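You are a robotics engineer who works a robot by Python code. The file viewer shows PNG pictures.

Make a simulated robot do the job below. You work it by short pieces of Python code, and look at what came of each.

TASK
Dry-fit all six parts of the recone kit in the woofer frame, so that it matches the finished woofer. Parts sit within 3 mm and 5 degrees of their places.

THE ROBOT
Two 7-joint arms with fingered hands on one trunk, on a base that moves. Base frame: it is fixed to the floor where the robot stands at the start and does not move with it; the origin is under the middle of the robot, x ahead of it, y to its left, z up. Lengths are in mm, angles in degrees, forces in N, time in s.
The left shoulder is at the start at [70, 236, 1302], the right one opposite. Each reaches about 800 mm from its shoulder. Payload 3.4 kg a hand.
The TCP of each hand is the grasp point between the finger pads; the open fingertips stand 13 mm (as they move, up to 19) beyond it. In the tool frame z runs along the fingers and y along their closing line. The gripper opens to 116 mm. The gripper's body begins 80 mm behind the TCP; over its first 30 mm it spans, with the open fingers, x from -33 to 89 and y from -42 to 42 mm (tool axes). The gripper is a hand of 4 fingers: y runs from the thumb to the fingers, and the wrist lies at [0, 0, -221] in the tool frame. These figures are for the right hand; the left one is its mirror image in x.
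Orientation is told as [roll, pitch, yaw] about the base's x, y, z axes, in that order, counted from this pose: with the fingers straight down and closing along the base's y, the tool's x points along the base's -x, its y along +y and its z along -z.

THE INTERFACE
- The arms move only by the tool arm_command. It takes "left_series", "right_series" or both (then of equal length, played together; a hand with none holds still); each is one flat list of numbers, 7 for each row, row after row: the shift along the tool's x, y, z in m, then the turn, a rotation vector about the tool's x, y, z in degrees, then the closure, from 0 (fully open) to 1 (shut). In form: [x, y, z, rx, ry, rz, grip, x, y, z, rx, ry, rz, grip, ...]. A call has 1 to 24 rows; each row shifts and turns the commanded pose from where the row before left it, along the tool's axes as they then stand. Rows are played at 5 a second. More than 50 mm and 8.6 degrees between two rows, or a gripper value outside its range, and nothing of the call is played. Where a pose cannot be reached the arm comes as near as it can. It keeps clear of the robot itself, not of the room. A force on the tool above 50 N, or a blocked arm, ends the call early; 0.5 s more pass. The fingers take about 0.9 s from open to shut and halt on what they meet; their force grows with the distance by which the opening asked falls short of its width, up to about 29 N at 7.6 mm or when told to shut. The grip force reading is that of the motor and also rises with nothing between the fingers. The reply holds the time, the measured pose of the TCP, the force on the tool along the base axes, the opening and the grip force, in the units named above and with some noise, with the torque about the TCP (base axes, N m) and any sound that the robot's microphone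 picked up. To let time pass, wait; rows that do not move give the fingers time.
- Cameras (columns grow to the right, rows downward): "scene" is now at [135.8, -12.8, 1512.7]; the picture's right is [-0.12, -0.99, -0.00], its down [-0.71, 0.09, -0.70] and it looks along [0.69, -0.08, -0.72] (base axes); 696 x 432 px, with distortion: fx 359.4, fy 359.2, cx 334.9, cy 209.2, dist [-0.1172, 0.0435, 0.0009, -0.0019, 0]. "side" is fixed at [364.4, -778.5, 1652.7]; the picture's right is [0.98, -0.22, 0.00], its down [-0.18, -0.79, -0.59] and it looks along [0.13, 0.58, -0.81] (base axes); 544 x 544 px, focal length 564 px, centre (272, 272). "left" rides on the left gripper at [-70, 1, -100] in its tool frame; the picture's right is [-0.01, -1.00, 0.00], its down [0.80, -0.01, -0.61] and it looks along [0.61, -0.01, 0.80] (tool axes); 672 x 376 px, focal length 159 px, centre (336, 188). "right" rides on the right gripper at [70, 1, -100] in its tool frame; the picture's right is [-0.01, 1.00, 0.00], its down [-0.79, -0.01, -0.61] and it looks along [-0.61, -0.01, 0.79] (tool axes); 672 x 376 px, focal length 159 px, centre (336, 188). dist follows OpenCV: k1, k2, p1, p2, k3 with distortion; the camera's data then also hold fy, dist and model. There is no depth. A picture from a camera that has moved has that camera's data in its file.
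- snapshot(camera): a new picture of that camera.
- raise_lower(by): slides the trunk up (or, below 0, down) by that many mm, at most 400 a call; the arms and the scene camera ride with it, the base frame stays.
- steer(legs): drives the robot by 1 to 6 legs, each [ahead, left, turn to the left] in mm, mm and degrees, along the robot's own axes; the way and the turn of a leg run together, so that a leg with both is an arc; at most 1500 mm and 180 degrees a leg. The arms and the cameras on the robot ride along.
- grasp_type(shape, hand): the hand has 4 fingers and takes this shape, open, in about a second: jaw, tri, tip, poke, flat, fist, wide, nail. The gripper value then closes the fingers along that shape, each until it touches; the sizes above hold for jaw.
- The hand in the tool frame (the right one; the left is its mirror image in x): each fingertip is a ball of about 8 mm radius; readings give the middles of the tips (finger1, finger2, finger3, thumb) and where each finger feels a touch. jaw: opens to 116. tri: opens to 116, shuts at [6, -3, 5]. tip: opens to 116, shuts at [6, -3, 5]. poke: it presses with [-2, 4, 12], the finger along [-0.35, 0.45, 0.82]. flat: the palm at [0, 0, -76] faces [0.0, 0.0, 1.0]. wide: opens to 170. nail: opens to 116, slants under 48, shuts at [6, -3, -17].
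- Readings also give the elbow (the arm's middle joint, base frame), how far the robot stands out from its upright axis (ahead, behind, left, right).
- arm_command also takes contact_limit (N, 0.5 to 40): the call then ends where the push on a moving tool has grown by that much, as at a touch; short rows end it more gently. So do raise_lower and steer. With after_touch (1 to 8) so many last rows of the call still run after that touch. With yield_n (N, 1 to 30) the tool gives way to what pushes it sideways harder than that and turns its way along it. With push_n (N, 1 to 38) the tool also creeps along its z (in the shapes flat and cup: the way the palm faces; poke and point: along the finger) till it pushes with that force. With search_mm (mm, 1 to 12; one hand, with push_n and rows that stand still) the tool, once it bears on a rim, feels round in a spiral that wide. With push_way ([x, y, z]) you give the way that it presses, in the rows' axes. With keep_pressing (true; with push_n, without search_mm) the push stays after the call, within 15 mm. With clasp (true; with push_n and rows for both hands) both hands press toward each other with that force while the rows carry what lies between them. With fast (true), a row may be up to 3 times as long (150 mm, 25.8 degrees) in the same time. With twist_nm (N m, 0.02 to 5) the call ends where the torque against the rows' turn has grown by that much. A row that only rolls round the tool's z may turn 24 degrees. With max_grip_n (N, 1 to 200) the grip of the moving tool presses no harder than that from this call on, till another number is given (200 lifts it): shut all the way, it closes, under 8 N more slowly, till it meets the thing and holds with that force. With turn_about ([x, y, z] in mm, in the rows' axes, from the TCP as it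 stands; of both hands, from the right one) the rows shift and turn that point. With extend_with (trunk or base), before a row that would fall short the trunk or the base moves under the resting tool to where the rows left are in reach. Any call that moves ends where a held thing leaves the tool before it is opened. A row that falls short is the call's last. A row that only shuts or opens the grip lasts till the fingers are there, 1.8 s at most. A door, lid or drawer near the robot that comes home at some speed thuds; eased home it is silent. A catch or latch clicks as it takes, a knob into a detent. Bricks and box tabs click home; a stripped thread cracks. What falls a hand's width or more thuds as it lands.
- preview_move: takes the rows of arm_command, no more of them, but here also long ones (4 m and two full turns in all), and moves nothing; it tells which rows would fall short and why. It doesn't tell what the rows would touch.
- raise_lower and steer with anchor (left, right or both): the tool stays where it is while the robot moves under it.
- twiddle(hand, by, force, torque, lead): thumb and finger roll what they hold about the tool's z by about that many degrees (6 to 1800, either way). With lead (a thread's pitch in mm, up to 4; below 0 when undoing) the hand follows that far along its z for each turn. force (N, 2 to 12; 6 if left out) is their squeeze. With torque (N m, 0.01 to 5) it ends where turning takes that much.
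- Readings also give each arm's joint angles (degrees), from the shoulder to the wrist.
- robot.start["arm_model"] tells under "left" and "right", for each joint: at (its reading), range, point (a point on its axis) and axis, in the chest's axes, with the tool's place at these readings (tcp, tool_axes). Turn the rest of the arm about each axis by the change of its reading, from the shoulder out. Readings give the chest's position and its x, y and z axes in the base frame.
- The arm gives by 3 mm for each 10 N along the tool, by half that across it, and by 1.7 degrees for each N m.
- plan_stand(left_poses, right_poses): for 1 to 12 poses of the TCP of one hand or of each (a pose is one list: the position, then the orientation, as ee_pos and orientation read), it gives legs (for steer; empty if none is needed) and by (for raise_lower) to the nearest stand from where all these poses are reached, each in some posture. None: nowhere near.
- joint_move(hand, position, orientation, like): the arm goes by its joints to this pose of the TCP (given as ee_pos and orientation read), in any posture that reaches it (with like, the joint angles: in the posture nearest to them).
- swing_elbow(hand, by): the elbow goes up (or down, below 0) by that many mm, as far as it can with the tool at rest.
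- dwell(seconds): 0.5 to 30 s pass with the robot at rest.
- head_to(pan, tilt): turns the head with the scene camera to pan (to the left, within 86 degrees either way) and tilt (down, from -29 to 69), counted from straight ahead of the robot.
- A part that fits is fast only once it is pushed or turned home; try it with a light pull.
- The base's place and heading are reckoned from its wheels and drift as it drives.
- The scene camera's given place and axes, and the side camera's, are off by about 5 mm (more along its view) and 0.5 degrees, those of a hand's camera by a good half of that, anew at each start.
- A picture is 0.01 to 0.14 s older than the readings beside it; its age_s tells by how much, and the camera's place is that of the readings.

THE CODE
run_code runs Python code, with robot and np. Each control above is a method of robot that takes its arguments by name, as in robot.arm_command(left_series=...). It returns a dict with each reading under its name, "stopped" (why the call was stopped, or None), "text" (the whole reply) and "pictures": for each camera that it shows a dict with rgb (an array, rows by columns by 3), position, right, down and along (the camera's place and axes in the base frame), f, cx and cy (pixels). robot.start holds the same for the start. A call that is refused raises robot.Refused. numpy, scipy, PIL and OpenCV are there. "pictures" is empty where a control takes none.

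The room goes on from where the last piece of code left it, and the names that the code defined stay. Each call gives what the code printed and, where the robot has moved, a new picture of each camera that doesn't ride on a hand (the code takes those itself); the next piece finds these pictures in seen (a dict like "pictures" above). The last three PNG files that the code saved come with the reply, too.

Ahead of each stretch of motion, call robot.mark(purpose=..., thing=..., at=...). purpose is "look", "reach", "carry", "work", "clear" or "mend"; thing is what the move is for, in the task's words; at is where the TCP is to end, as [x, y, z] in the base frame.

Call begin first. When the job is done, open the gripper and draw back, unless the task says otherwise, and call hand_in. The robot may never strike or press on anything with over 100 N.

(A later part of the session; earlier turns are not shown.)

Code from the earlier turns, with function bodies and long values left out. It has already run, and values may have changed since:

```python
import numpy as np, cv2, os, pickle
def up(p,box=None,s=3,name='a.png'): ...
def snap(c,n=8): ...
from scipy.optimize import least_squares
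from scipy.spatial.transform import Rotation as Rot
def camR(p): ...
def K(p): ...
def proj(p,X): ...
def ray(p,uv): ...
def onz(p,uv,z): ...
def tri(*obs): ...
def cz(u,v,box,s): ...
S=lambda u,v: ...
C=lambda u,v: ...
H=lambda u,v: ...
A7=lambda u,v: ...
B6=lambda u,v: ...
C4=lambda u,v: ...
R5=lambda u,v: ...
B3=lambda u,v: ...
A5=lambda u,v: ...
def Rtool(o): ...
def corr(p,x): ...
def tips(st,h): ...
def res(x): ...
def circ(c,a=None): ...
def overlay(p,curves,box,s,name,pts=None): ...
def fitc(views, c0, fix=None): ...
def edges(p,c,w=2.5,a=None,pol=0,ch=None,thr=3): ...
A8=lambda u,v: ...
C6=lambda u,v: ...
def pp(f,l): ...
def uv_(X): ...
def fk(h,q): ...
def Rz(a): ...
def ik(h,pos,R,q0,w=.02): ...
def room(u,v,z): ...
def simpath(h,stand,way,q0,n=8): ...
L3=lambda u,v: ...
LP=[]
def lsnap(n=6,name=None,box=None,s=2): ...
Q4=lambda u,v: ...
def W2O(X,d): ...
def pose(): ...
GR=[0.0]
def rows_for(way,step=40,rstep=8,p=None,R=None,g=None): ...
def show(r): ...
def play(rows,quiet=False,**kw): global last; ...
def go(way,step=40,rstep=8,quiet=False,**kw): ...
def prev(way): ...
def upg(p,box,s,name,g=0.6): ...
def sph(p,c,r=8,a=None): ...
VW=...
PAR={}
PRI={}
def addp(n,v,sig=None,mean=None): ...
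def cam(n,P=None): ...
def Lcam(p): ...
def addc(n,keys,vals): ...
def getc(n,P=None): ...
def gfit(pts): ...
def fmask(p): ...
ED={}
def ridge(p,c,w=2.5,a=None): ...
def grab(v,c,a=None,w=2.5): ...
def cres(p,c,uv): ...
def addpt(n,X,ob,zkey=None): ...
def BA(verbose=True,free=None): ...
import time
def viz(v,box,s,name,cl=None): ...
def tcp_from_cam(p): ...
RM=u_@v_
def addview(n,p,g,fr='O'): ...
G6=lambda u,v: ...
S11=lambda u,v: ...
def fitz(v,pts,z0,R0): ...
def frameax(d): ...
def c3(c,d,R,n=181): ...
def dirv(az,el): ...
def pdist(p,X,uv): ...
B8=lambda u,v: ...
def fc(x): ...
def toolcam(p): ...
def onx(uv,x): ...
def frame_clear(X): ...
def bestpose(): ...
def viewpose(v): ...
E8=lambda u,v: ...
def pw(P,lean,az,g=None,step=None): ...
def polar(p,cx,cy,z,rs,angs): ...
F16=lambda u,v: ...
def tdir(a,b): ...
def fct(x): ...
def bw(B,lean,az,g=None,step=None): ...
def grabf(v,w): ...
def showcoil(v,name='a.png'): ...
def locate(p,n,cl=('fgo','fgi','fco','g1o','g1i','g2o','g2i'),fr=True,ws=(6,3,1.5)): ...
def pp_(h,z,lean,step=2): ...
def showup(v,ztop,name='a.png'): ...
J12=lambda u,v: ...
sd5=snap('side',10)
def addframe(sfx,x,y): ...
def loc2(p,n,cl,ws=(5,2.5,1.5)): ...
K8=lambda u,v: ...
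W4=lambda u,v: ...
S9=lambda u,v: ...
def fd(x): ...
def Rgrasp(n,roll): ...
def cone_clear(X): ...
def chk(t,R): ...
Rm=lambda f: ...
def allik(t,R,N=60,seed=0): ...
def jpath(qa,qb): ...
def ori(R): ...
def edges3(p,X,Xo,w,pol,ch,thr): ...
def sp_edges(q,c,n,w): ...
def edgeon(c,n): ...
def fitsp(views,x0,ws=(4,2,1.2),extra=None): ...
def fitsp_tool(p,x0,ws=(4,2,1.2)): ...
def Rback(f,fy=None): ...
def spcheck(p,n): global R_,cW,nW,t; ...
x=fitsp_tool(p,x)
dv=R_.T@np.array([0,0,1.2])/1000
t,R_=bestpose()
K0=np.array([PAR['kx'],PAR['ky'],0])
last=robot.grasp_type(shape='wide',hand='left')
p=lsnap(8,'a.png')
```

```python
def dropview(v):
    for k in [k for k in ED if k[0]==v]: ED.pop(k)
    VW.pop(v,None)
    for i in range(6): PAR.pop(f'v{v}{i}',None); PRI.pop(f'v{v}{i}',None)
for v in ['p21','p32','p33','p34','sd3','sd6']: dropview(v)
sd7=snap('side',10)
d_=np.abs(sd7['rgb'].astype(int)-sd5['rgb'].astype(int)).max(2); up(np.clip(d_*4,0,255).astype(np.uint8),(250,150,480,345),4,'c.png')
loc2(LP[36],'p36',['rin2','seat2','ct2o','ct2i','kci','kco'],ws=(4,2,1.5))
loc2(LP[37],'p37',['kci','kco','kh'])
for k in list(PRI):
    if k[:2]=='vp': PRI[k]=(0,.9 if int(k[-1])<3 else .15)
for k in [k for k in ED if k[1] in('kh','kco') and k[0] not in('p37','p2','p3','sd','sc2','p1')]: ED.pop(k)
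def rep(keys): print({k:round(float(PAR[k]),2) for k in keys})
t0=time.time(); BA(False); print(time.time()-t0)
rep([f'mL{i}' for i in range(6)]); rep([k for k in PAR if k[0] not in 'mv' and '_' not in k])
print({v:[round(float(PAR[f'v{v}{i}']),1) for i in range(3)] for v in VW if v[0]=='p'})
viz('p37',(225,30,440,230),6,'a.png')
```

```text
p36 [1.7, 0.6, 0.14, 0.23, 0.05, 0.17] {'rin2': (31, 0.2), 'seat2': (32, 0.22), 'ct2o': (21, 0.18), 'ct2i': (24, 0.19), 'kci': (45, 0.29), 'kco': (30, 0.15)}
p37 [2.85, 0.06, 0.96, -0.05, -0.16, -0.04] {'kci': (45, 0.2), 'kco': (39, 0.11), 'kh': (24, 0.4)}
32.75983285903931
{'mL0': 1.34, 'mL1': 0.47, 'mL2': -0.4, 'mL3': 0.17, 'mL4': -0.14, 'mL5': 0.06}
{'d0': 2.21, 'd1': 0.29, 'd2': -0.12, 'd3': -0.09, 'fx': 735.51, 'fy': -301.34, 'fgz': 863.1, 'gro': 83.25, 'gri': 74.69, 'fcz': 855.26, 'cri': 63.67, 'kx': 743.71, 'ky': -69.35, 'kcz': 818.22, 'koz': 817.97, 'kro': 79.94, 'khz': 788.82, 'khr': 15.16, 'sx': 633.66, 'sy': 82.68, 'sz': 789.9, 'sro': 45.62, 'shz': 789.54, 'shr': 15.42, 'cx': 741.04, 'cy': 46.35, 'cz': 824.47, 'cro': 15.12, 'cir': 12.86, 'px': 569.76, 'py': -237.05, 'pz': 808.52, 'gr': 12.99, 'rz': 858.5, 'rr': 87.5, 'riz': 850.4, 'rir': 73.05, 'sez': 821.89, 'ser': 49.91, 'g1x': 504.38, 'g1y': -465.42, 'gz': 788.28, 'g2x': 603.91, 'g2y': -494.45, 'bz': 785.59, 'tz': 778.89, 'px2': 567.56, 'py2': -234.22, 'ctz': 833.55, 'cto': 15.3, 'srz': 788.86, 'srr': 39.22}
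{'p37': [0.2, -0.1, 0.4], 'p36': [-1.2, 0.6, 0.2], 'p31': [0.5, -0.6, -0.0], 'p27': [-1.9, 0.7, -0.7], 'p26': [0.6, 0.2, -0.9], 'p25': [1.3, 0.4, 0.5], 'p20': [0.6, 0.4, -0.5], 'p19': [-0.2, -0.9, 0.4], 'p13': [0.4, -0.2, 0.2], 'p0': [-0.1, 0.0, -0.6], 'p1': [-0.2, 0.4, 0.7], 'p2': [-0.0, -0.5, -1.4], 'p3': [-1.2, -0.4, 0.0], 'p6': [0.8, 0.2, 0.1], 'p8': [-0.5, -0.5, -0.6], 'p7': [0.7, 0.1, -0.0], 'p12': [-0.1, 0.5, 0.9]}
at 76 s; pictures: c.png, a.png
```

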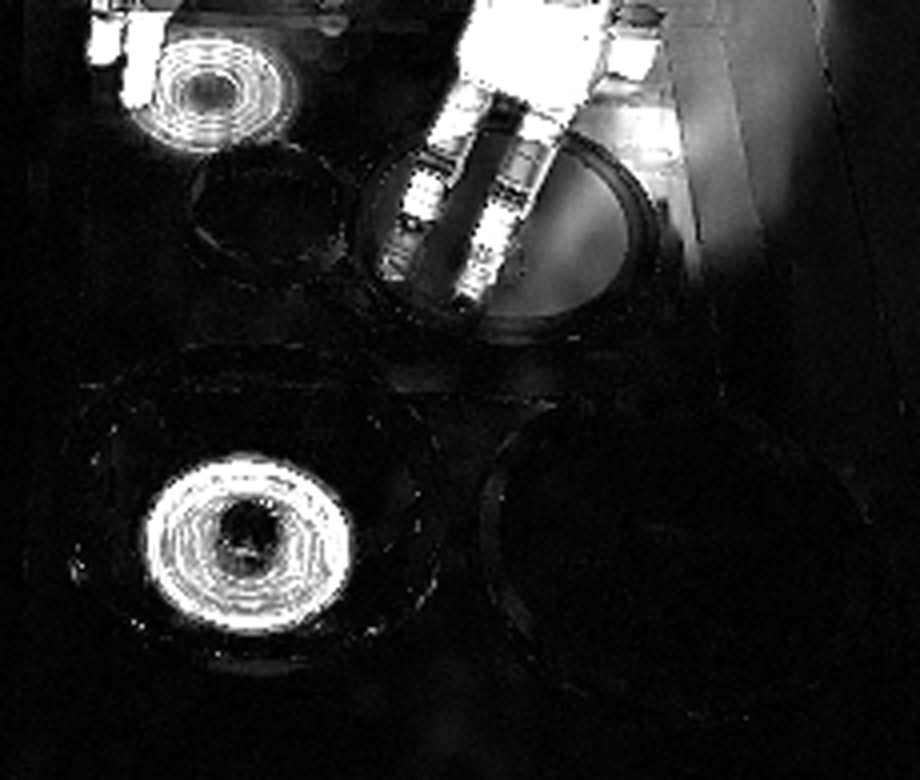

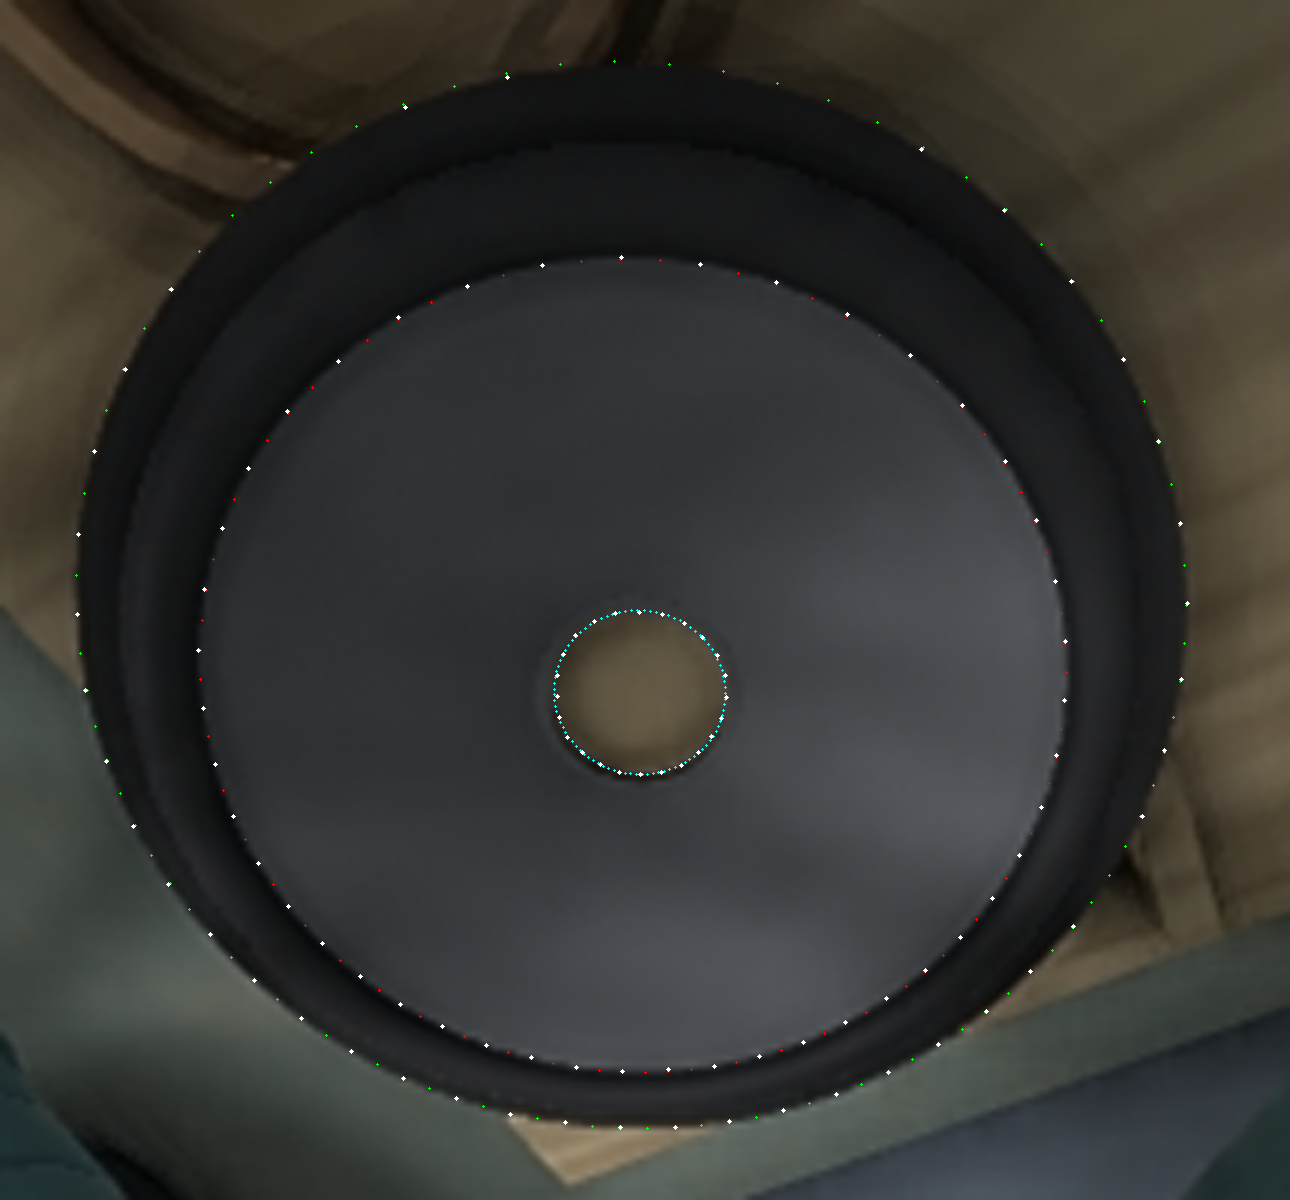

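```python
PMs=np.array([Rtool(p['ori']).T@(p['position']-p['tcp']) for p in LP]); print(np.median(PMs,0),PMs.std(0))
RMs=np.mean([camR(p)@Rtool(p['ori']) for p in LP],0); print(np.degrees(Rot.from_matrix(RMs@RM.T).as_rotvec()))
PM=np.median(PMs,0); u_,_,v_=np.linalg.svd(RMs); RM=u_@v_
print('joints',onx([H(366,336),H(968,345)],-19).round(1),onx([H(366,390)],-28).round(1))
px,py=PAR['px2'],PAR['py2']; C0=np.array([px,py,0]); K0=np.array([PAR['kx'],PAR['ky'],0])
t,R_=viewpose('p37'); print(t)
play(rows_for([(K0+[0,0,818],135,0,18),(K0+[0,0,807],135,.04,6)],p=t,R=R_),contact_limit=3,max_grip_n=2)
p=lsnap(8,'a.png')
def cone_edges(q,c,n,w):
    G=[1/3]*3
    return [edges3(q,c3(c+n*h,n,R,N)[:-1],c3(c+n*h,n,R+1,N)[:-1],w,pol,ch,thr) for R,h,N,pol,ch,thr in [(63.67,0,73,-1,G,4),(15.16,-29.4,25,-1,[1,0,-.7],4)]]
def fitcone_tool(p,x0,ws=(4,2,1.2),hole=True):
    q=toolcam(p); x=np.array(x0,float)
    for w in ws:
        e1,e2=cone_edges(q,x[:3],-tdir(x[3],x[4]),w)
        def f(x):
            c=x[:3]; n=-tdir(x[3],x[4]); return np.r_[pdist(q,c3(c,n,63.67,361),e1),pdist(q,c3(c-29.4*n,n,15.16,121),e2)*.7 if hole and len(e2) else []]
        so=least_squares(f,x,loss='soft_l1',f_scale=.3); x=so.x
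    print('cone in tool',x.round(2),np.median(np.abs(so.fun)).round(2),len(e1),len(e2)); return x
xc=fitcone_tool(p,[0,0,-11,0,0])
```

```text
[-70.05125032   0.72931633 -99.94821713] [0.95022127 0.87482582 0.74902326]
[ 0.00848356  0.06239968 -0.06745901]
joints [[-19.   93.  -15.1]
 [-19.  -92.1 -17.2]] [[-28.   60.5 -51.3]]
[747.71893178 -68.71147791 849.80528014]
stopped None
time 78.5
left_ee_pos [742.3, -69.8, 808.3]
left_orientation [-0.1, 0.1, 135.0]
left_wrist_force [0.1, 0.2, 0.2]
left_wrist_torque [0.01, -0.01, 0.02]
left_width 162.7
left_grasp_force 0.1
left_fingertips [[-18.7, 89.1, -10.3], [19.2, 90.0, -9.4], [18.9, -89.7, -9.8], [-18.5, -91.5, -9.9]]
left_joint angles [45.0, 63.0, -80.3, 80.0, -106.1, 56.4, 83.0]
elbow uv [ 495.  194. 1203.] chest [215.6, -328.1, 1305.8]
>> left joints allow a turn about the tool's z of: [250.0, -90.0]
LP 38 [691.9 -21.1 908.2] [0. 0. 0.]
cone in tool [ 7.100e-01 -6.800e-01 -1.021e+01 -3.000e-02  1.000e-02] 0.14 72 24
at 78 s; pictures: scene, side, a.png
```

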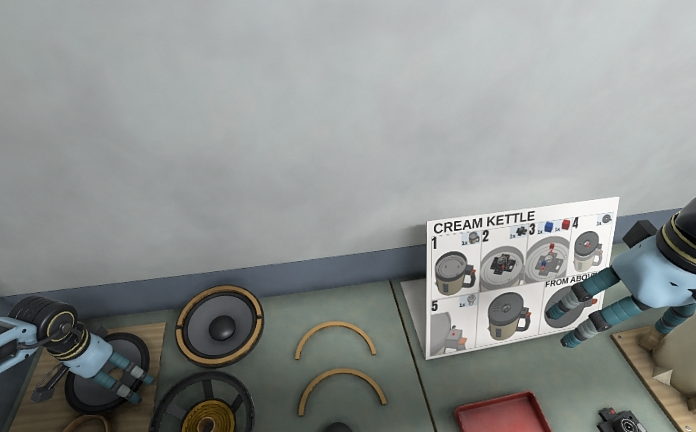

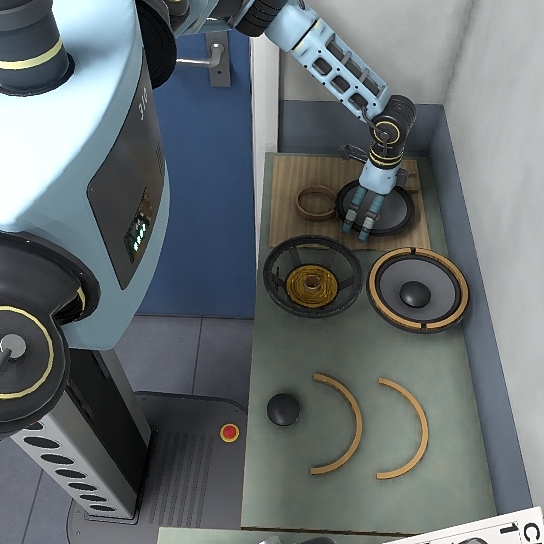

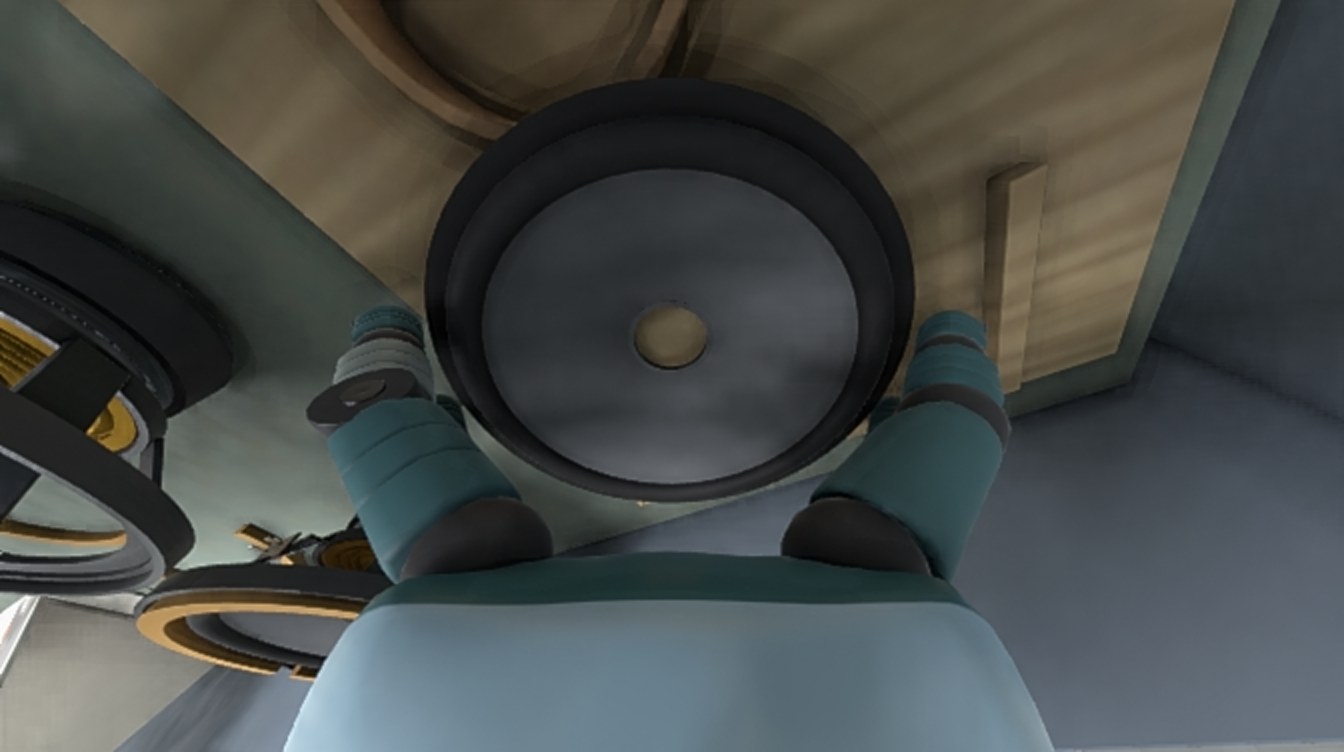

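```python
import inspect
p=lsnap(4,'a.png',None,2)
s=snap('side',4); up(s,None,2,'b.png')
sc=snap('scene',4); up(sc,None,2,'c.png')
```

```text
LP 39 [691.9 -21.1 908.2] [0. 0. 0.]
at 78 s; pictures: a.png, b.png, c.png
```

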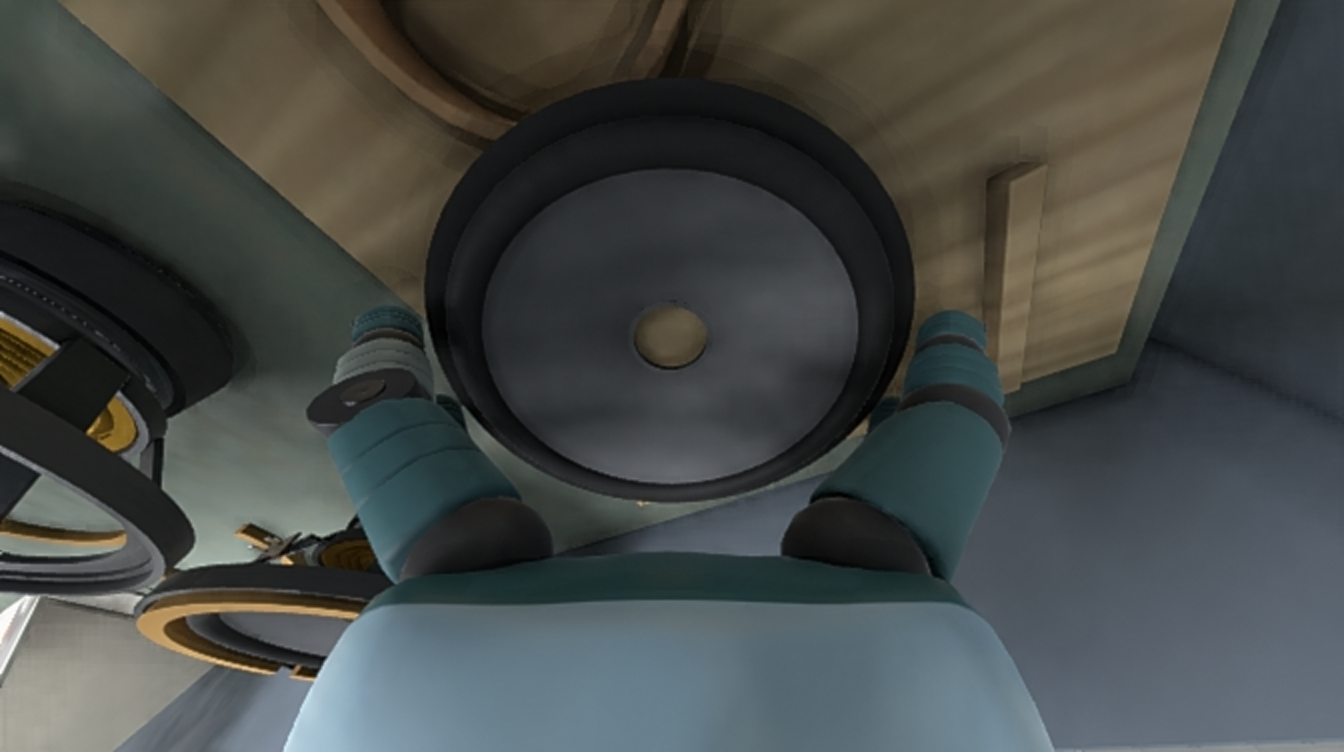

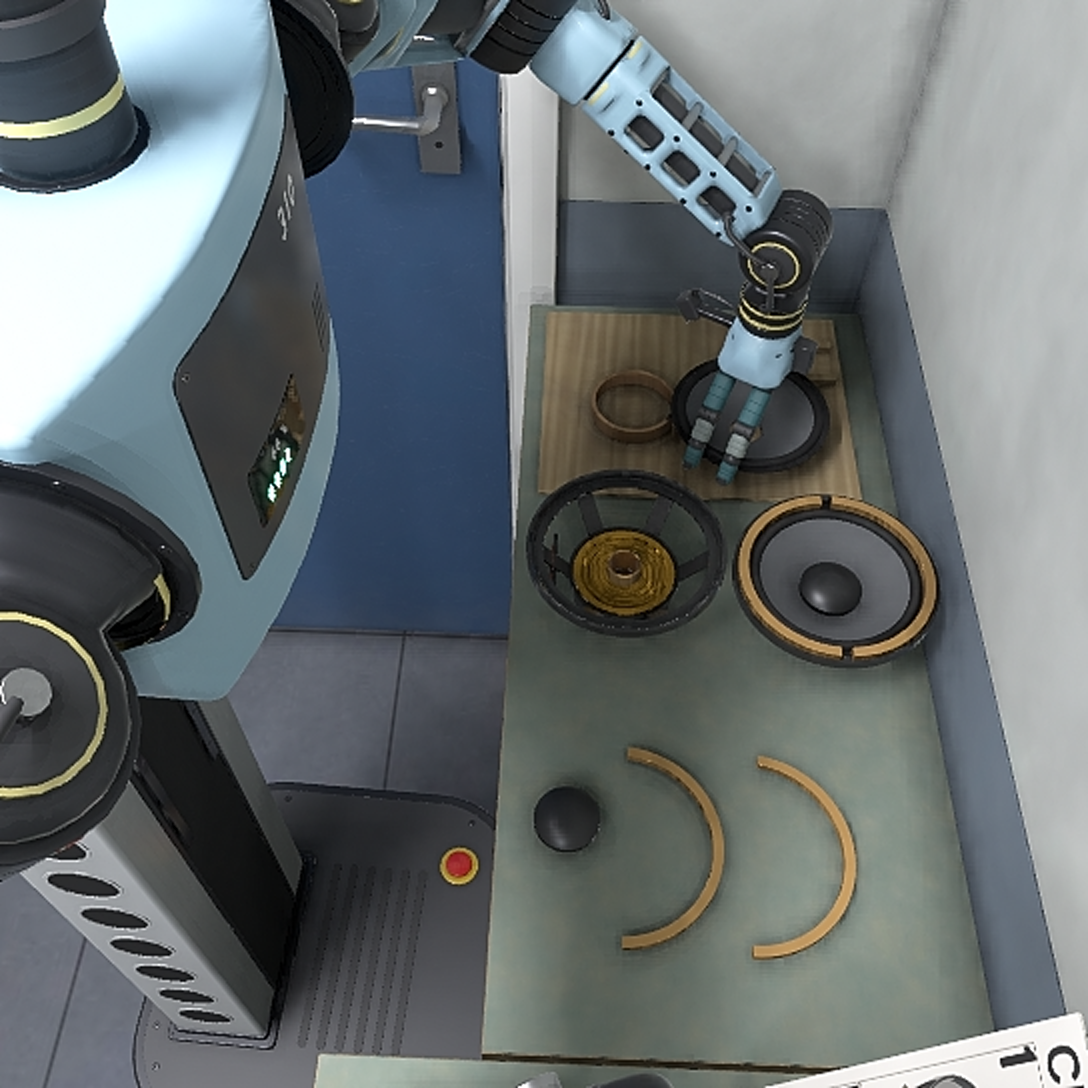

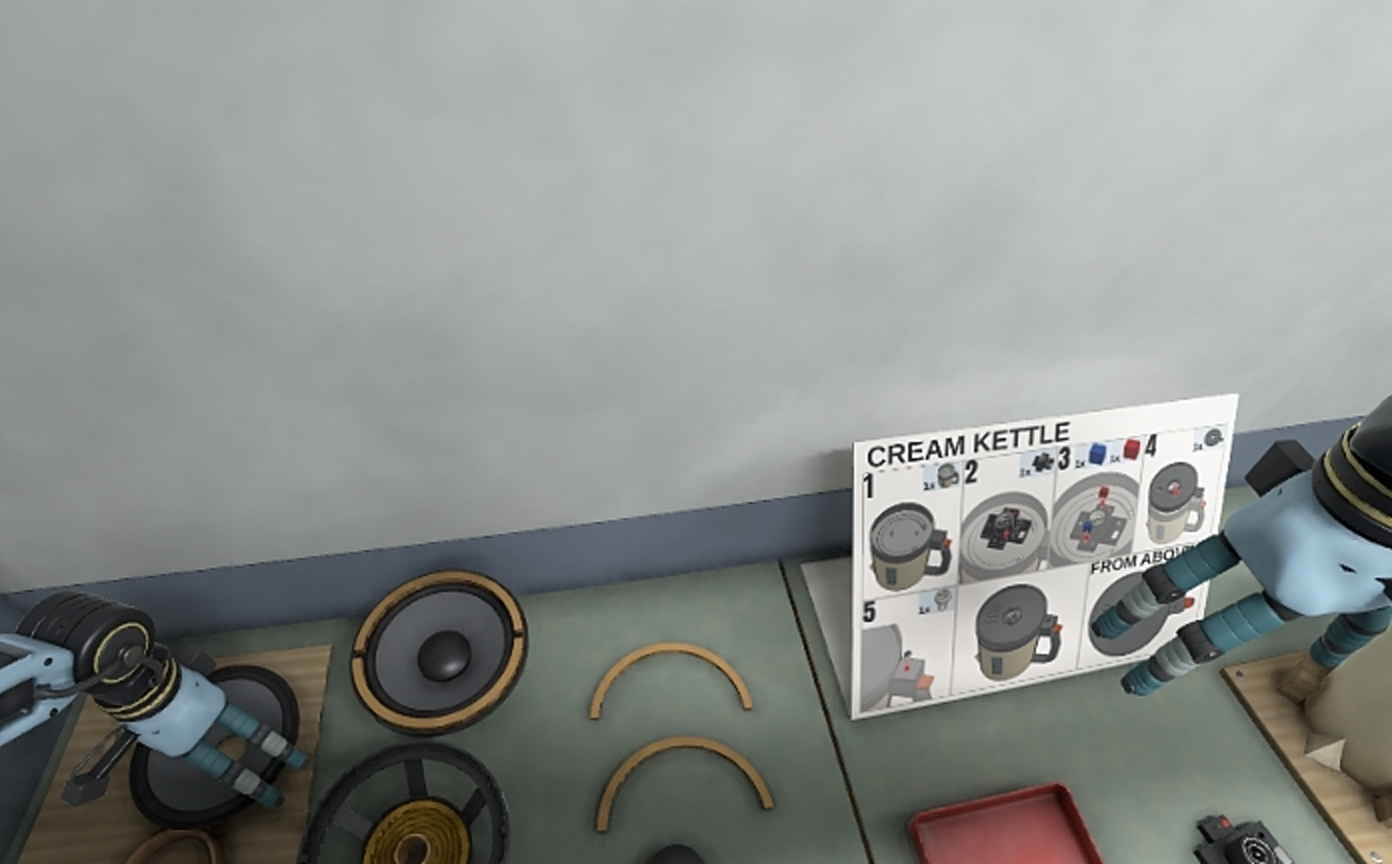

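```python
robot.mark(purpose='reach',thing='cone',at=[742.3,-69.8,806.5])
rows=[[0.0005,0,0.002,0,0,0,0.07],[0,0,0,0,0,0,0.11],[0,0,0,0,0,0,0.11],[0,0,0,0,0,0,0.11]]
play(rows,max_grip_n=1.2)
print(last['text'][:900])
p=lsnap(3,'a.png',None,2)
xc=fitcone_tool(p,xc+[-.5,0,-2,0,0])
```

```text
stopped None
time 79.8
left_ee_pos [741.7, -68.9, 806.0]
left_orientation [0.2, 0.3, 135.0]
left_wrist_force [0.2, -0.1, 3.8]
left_wrist_torque [0.06, -0.07, 0.0]
left_width 158.2
left_grasp_force 1.2
left_fingertips [[-19.5, 86.1, -8.5], [18.5, 86.6, -8.7], [18.6, -86.7, -7.9], [-19.3, -89.6, -9.1]]
left_joint angles [44.8, 62.9, -80.2, 79.7, -105.7, 56.1, 82.6]
elbow uv [ 494.  196. 1202.] chest [215.1, -328.3, 1305.9]
>> left_mean force: [-0.04, 0.05, 2.88]
>> left_touch: [[-17.1, 77.2, -11.4], [16.8, 77.7, -10.7], [18.0, -78.2, -11.2], -]
>> left joints allow a turn about the tool's z of: [250.0, -90.0]
time: 79.8
left_ee_pos: [741.7, -68.9, 806.0]
left_orientation: [0.2, 0.3, 135.0]
left_wrist_force: [0.2, -0.1, 3.8]
left_mean force: [-0.04, 0.05, 2.88]
left_wrist_torque: [0.06, -0.07, 0.0]
left_width: 158.2
left_grasp_force: 1.2
left_shape: wide
left_fingertips: [[-19.5, 86.1, -8.5], [18.5, 86.6, -8.7], [18.6, -86.7, -7.9], [-19.3, -89.6, -9.1]]
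left_touch: [[-17.1, 77.2, -11.4], [16.8, 77.7, -10.7], [18.0, -78.2, -11.2], -]
left_joint angles: [44.8, 62.9, -80.2, 79.7, -105.7, 56.1, 82.6]
left_elbow: [527.5, 63.8, 1202.0]
right_ee_pos: [383.6, -770.8, 1122.0]
right_orientation: [0.1, 0.1, -17.9]
right_wrist_force: [0.6, -0.2, -0.1]
right_mean force: [0.3, 0.16, 0.14]
right_wrist_torque: [0.0, -0.01, 0.01]
right_width: 115.9
right_grasp_force: 0.0
right_shape: jaw
right_fingertips: [[19.0, 66.6, 4.9], [-18.4, 66.3, 4.5], [-18.4, -65.5, 4.9], [18.4, -65.8, 5.1]]
right_joint angles: [47.
LP 40 [691.9 -20.6 905.9] [0. 0. 0.]
cone in tool [  0.11  -0.61 -11.15  -0.05   0.18] 0.11 72 24
at 80 s; pictures: scene, side, a.png
```

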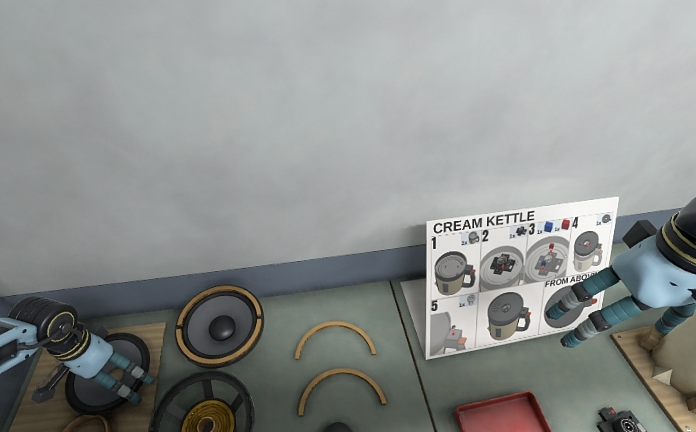

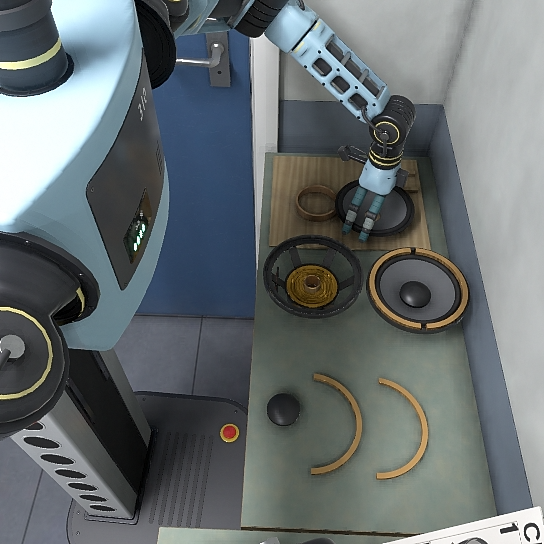

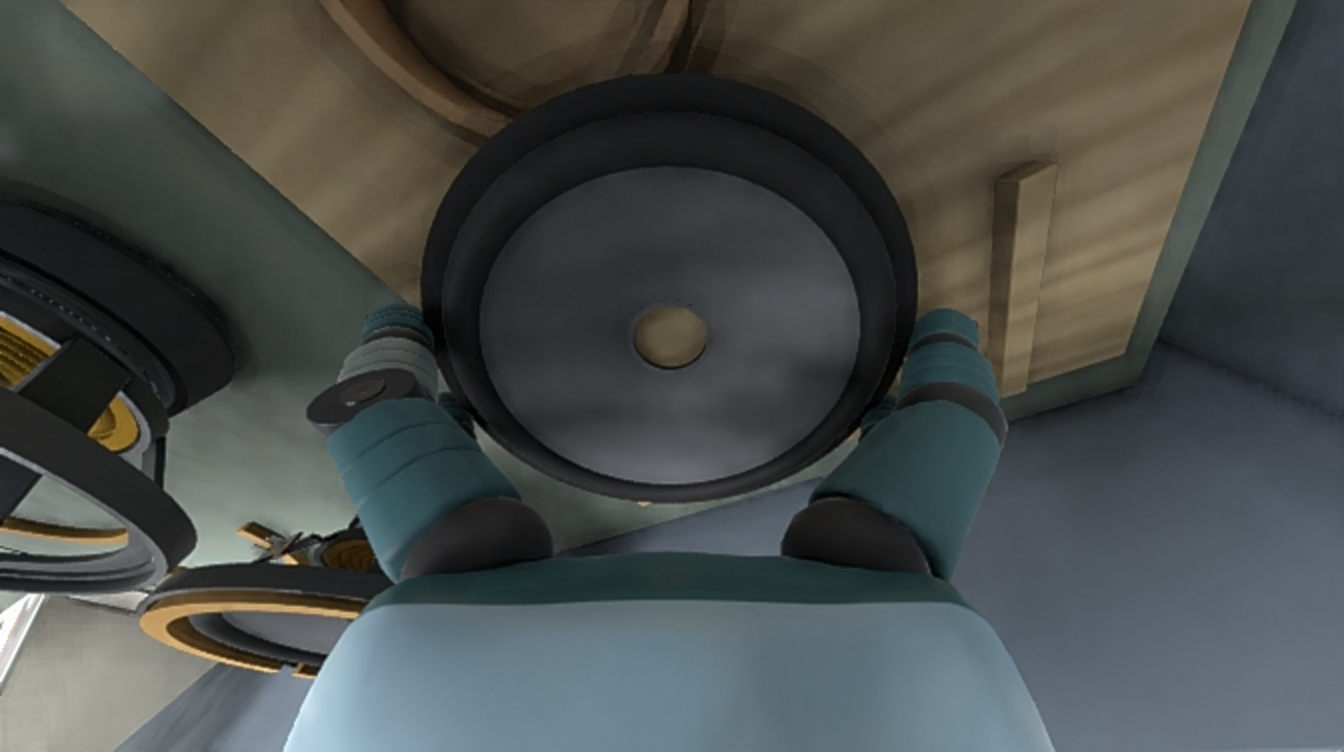

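```python
robot.mark(purpose='carry',thing='cone',at=[567.6,-234.2,862])
rows=[[0,0,-0.002,0,0,0,0.11],[0,0,-0.003,0,0,0,0.11],[0,0,-0.003,0,0,0,0.11]]
play(rows,max_grip_n=1.2)
p=lsnap(1,'a.png',None,2)
xc=fitcone_tool(p,xc,ws=(3,1.5))
```

```text
stopped stopped in row 3 (left hand): the held thing left the tool; the commanded pose is now the measured one
time 81.0
left_ee_pos [742.8, -70.6, 810.9]
left_orientation [0.3, 0.2, 135.1]
left_wrist_force [-0.3, -0.8, 1.3]
left_wrist_torque [0.04, -0.02, -0.03]
left_width 159.5
left_grasp_force 1.3
left_fingertips [[-19.5, 84.9, -6.4], [18.5, 86.6, -8.7], [18.6, -86.7, -7.9], [-18.5, -87.9, -8.0]]
left_joint angles [45.0, 63.3, -80.0, 80.3, -105.6, 56.7, 82.7]
elbow uv [ 491.  195. 1206.] chest [215.3, -328.3, 1305.9]
>> left_touch: [[-18.2, 74.9, -11.0], -, [18.3, -79.7, -4.3], -]
>> left joints allow a turn about the tool's z of: [250.0, -90.0]
>> stopped in row 3 (left hand): the held thing left the tool; the commanded pose is now the measured one
LP 41 [692.  -21.2 911.8] [0. 0. 0.]
cone in tool [ 0.28 -2.88 -7.83 -0.88  2.52] 0.1 72 24
at 81 s; pictures: scene, side, a.png
```

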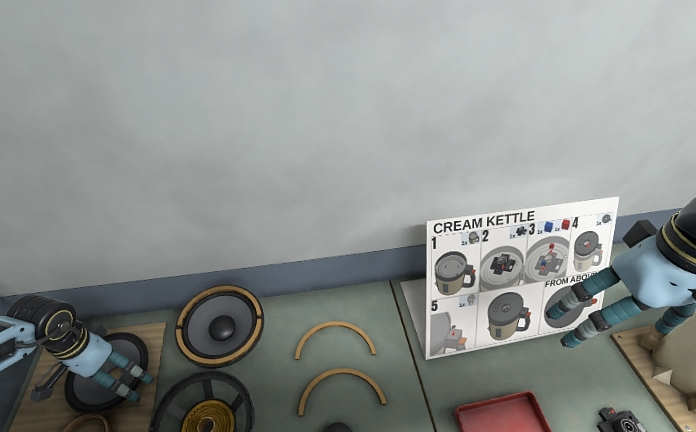

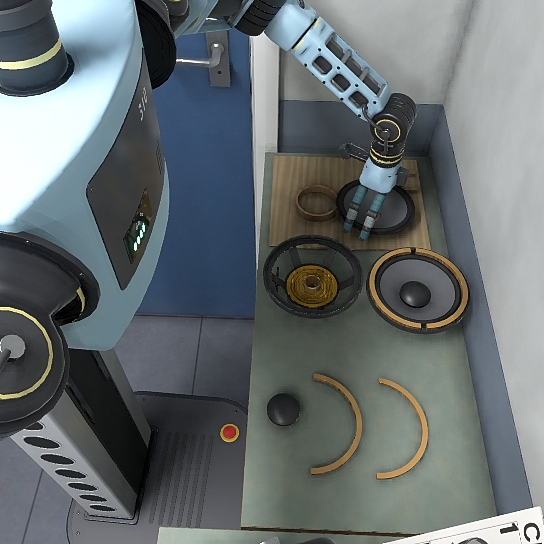

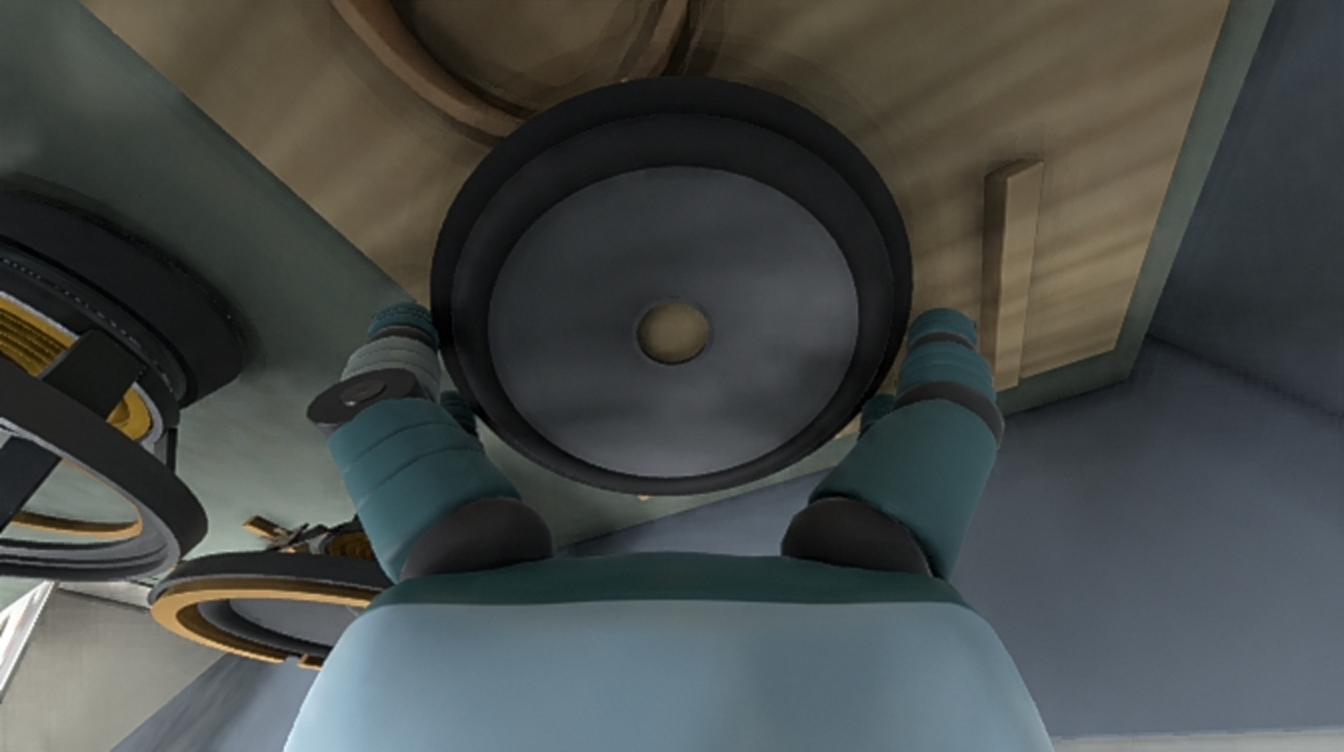

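```python
robot.mark(purpose='mend',thing='cone',at=[743,-69.8,805])
rows=[[0,0,0,0,0,0,0.02],[0,-0.0004,0.003,0,0,0,0.02],[0,-0.0004,0.0035,0,0,0,0.02]]
play(rows,max_grip_n=5)
p=lsnap(3,'a.png',None,2)
xc=fitcone_tool(p,[0,-.8,-13.5,0,0],ws=(4,2,1.2))
```

```text
stopped None
time 82.6
left_ee_pos [742.3, -70.5, 804.6]
left_orientation [0.3, 0.1, 134.9]
left_wrist_force [0.7, 0.6, 0.7]
left_wrist_torque [0.0, 0.02, -0.01]
left_width 167.8
left_grasp_force 0.1
left_fingertips [[-18.5, 92.8, -11.5], [18.7, 92.3, -12.1], [19.0, -93.9, -11.8], [-18.6, -93.3, -12.3]]
left_joint angles [44.5, 62.5, -80.1, 79.1, -105.5, 56.0, 82.2]
elbow uv [ 494.  189. 1204.] chest [215.7, -328.1, 1305.8]
>> left joints allow a turn about the tool's z of: [250.0, -90.0]
LP 42 [692.5 -20.2 904.6] [0. 0. 0.]
cone in tool [  0.28  -1.36 -13.25  -0.18  -0.11] 0.17 72 24
at 83 s; pictures: scene, side, a.png
```

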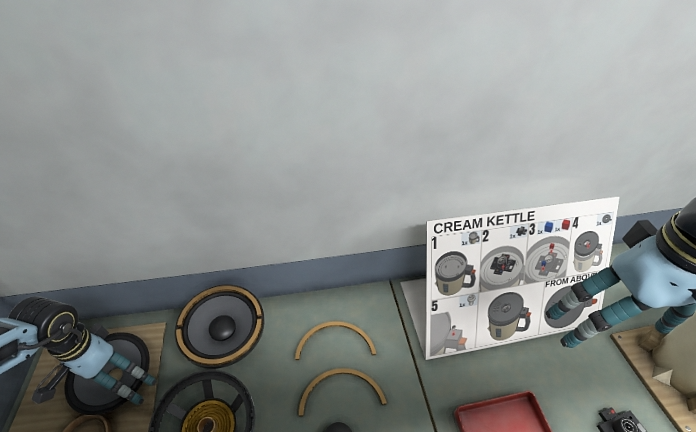

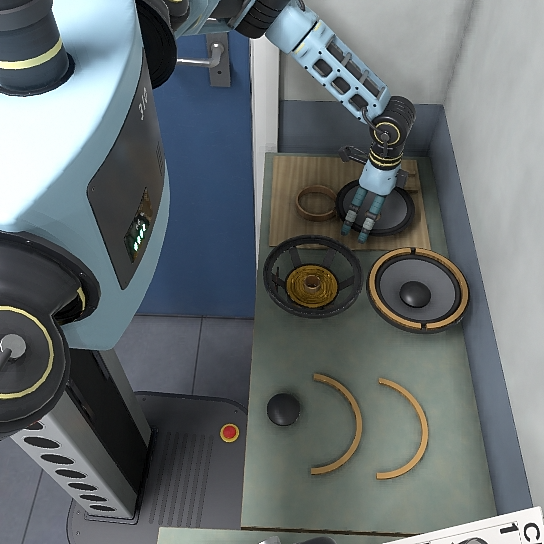

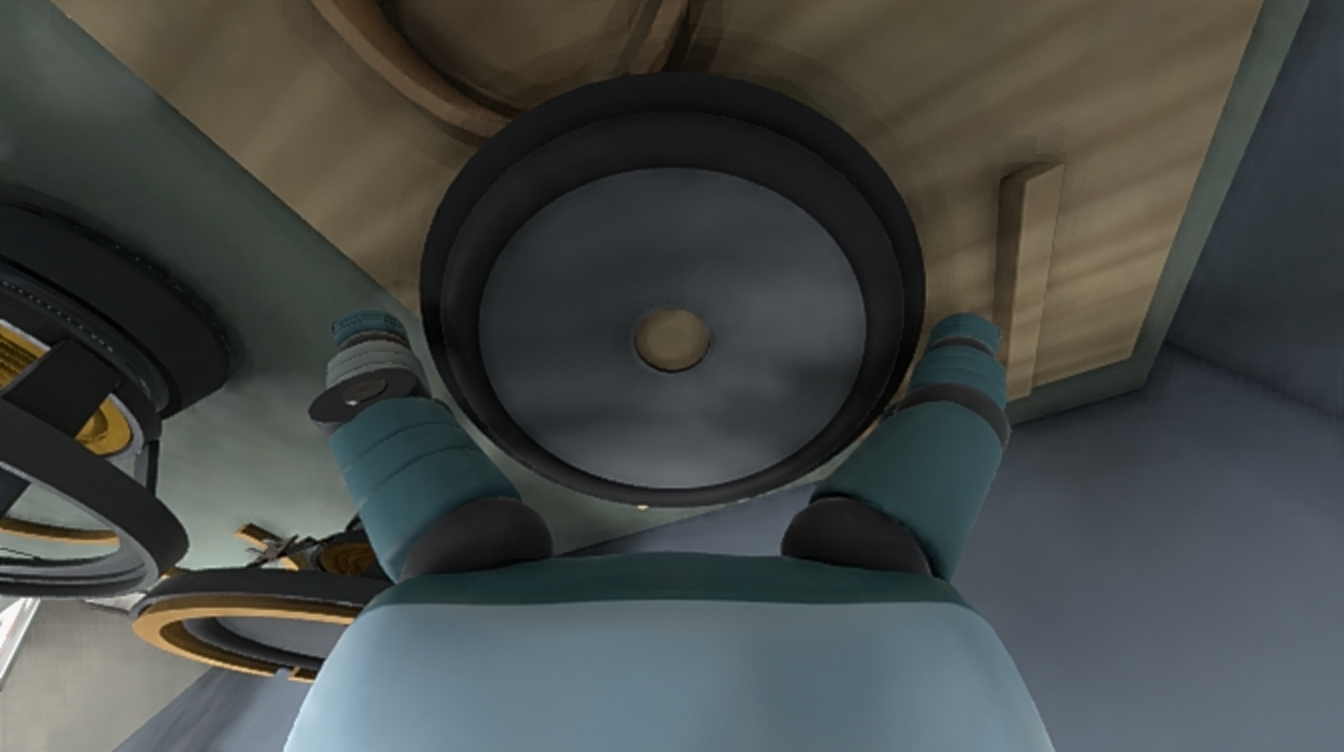

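```python
rows=[[0,-0.0008,0,0,0,0,0.06],[0,0,0,0,0,0,0.2],[0,0,0,0,0,0,0.2],[0,0,0,0,0,0,0.2]]
play(rows,max_grip_n=5)
p=lsnap(1,'a.png',None,2)
xc=fitcone_tool(p,xc+[0,.8,0,0,0],ws=(3,1.5))
```

```text
stopped None
time 84.2
left_ee_pos [743.3, -69.7, 805.1]
left_orientation [0.3, 0.1, 135.0]
left_wrist_force [-0.5, 0.6, 3.3]
left_wrist_torque [-0.05, 0.01, 0.02]
left_width 162.4
left_grasp_force 5.3
left_fingertips [[-19.1, 87.5, -8.3], [19.5, 88.9, -8.6], [19.6, -87.5, -9.3], [-18.3, -88.2, -8.1]]
left_joint angles [44.6, 62.4, -80.0, 78.7, -105.3, 56.1, 81.9]
elbow uv [ 494.  192. 1200.] chest [214.2, -327.8, 1305.9]
>> left_mean force: [-0.26, 0.43, 3.12]
>> left_touch: [[-17.7, 78.3, -11.5], [17.1, 78.8, -12.3], [18.0, -76.9, -12.5], [-16.7, -76.6, -13.2]]
>> left joints allow a turn about the tool's z of: [250.0, -90.0]
LP 43 [694.  -19.6 904.5] [0. 0. 0.]
cone in tool [ -0.03   0.09 -13.01  -0.22  -0.1 ] 0.1 72 24
at 84 s; pictures: scene, side, a.png
```

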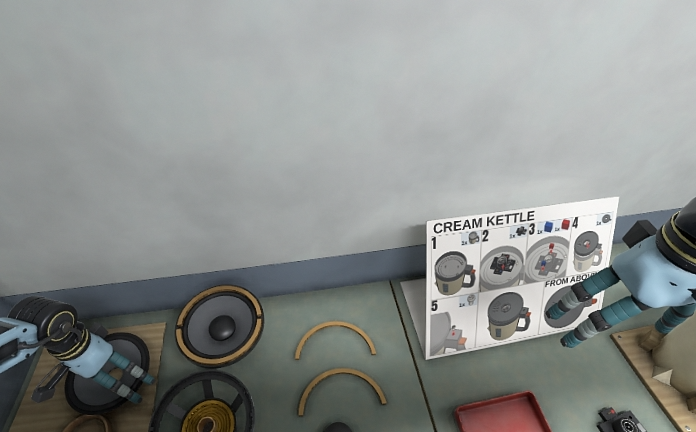

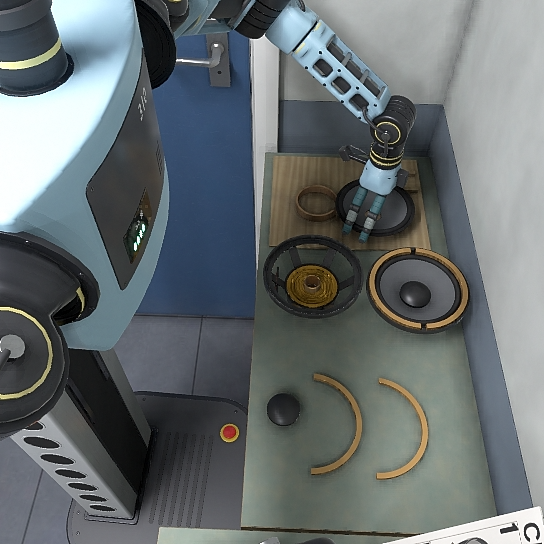

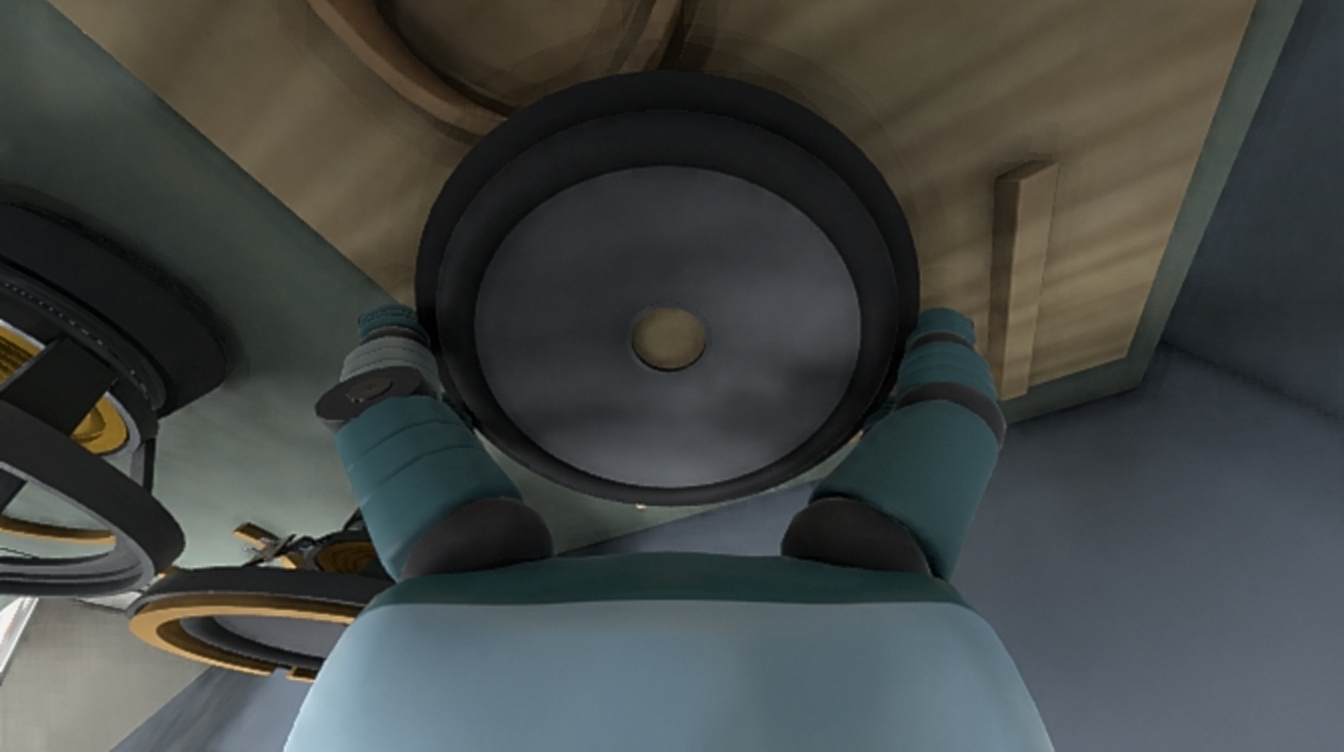

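```python
robot.mark(purpose='carry',thing='cone',at=[567.6,-234.2,862])
rows=[[0,0,-0.003,0,0,0,0.2],[0,0,-0.005,0,0,0,0.2]]
play(rows,quiet=True)
r1=last
p1=lsnap(1)
r2=robot.dwell(seconds=0.5); last=r2
p2=lsnap(1,'a.png',None,2)
for r in (r1,r2): print(r['time'],r['stopped'],r['left_ee_pos'],r['left_wrist_force'],r['left_width'],r['left_grasp_force'],r['left_fingertips'],[l for l in r['text'].split('\n') if 'left_touch' in l])
```

```text
LP 44 [694.1 -19.4 912. ] [0. 0. 0.]
LP 45 [694.1 -19.3 912.3] [0. 0. 0.]
85.3 None [743.8, -69.3, 812.0] [-0.5, 0.6, 0.4] 157.5 5.0 [[-19.3, 83.5, -5.7], [18.6, 85.6, -5.4], [18.8, -85.5, -7.1], [-19.0, -84.9, -6.3]] ['left_touch: [[-18.3, 77.3, -4.7], [17.1, 77.9, -5.4], [18.5, -78.0, -5.8], [-17.1, -76.5, -6.3]]']
85.8 None [743.8, -69.2, 812.2] [0.2, -0.2, 2.1] 155.8 5.5 [[-19.3, 83.5, -5.7], [18.5, 84.8, -5.5], [19.1, -83.9, -5.8], [-19.0, -84.1, -6.2]] ['left_touch: [[-18.1, 77.2, -5.7], [17.1, 78.5, -4.8], [17.8, -77.5, -5.2], [-17.8, -76.5, -5.8]]']
at 86 s; pictures: scene, side, a.png
```

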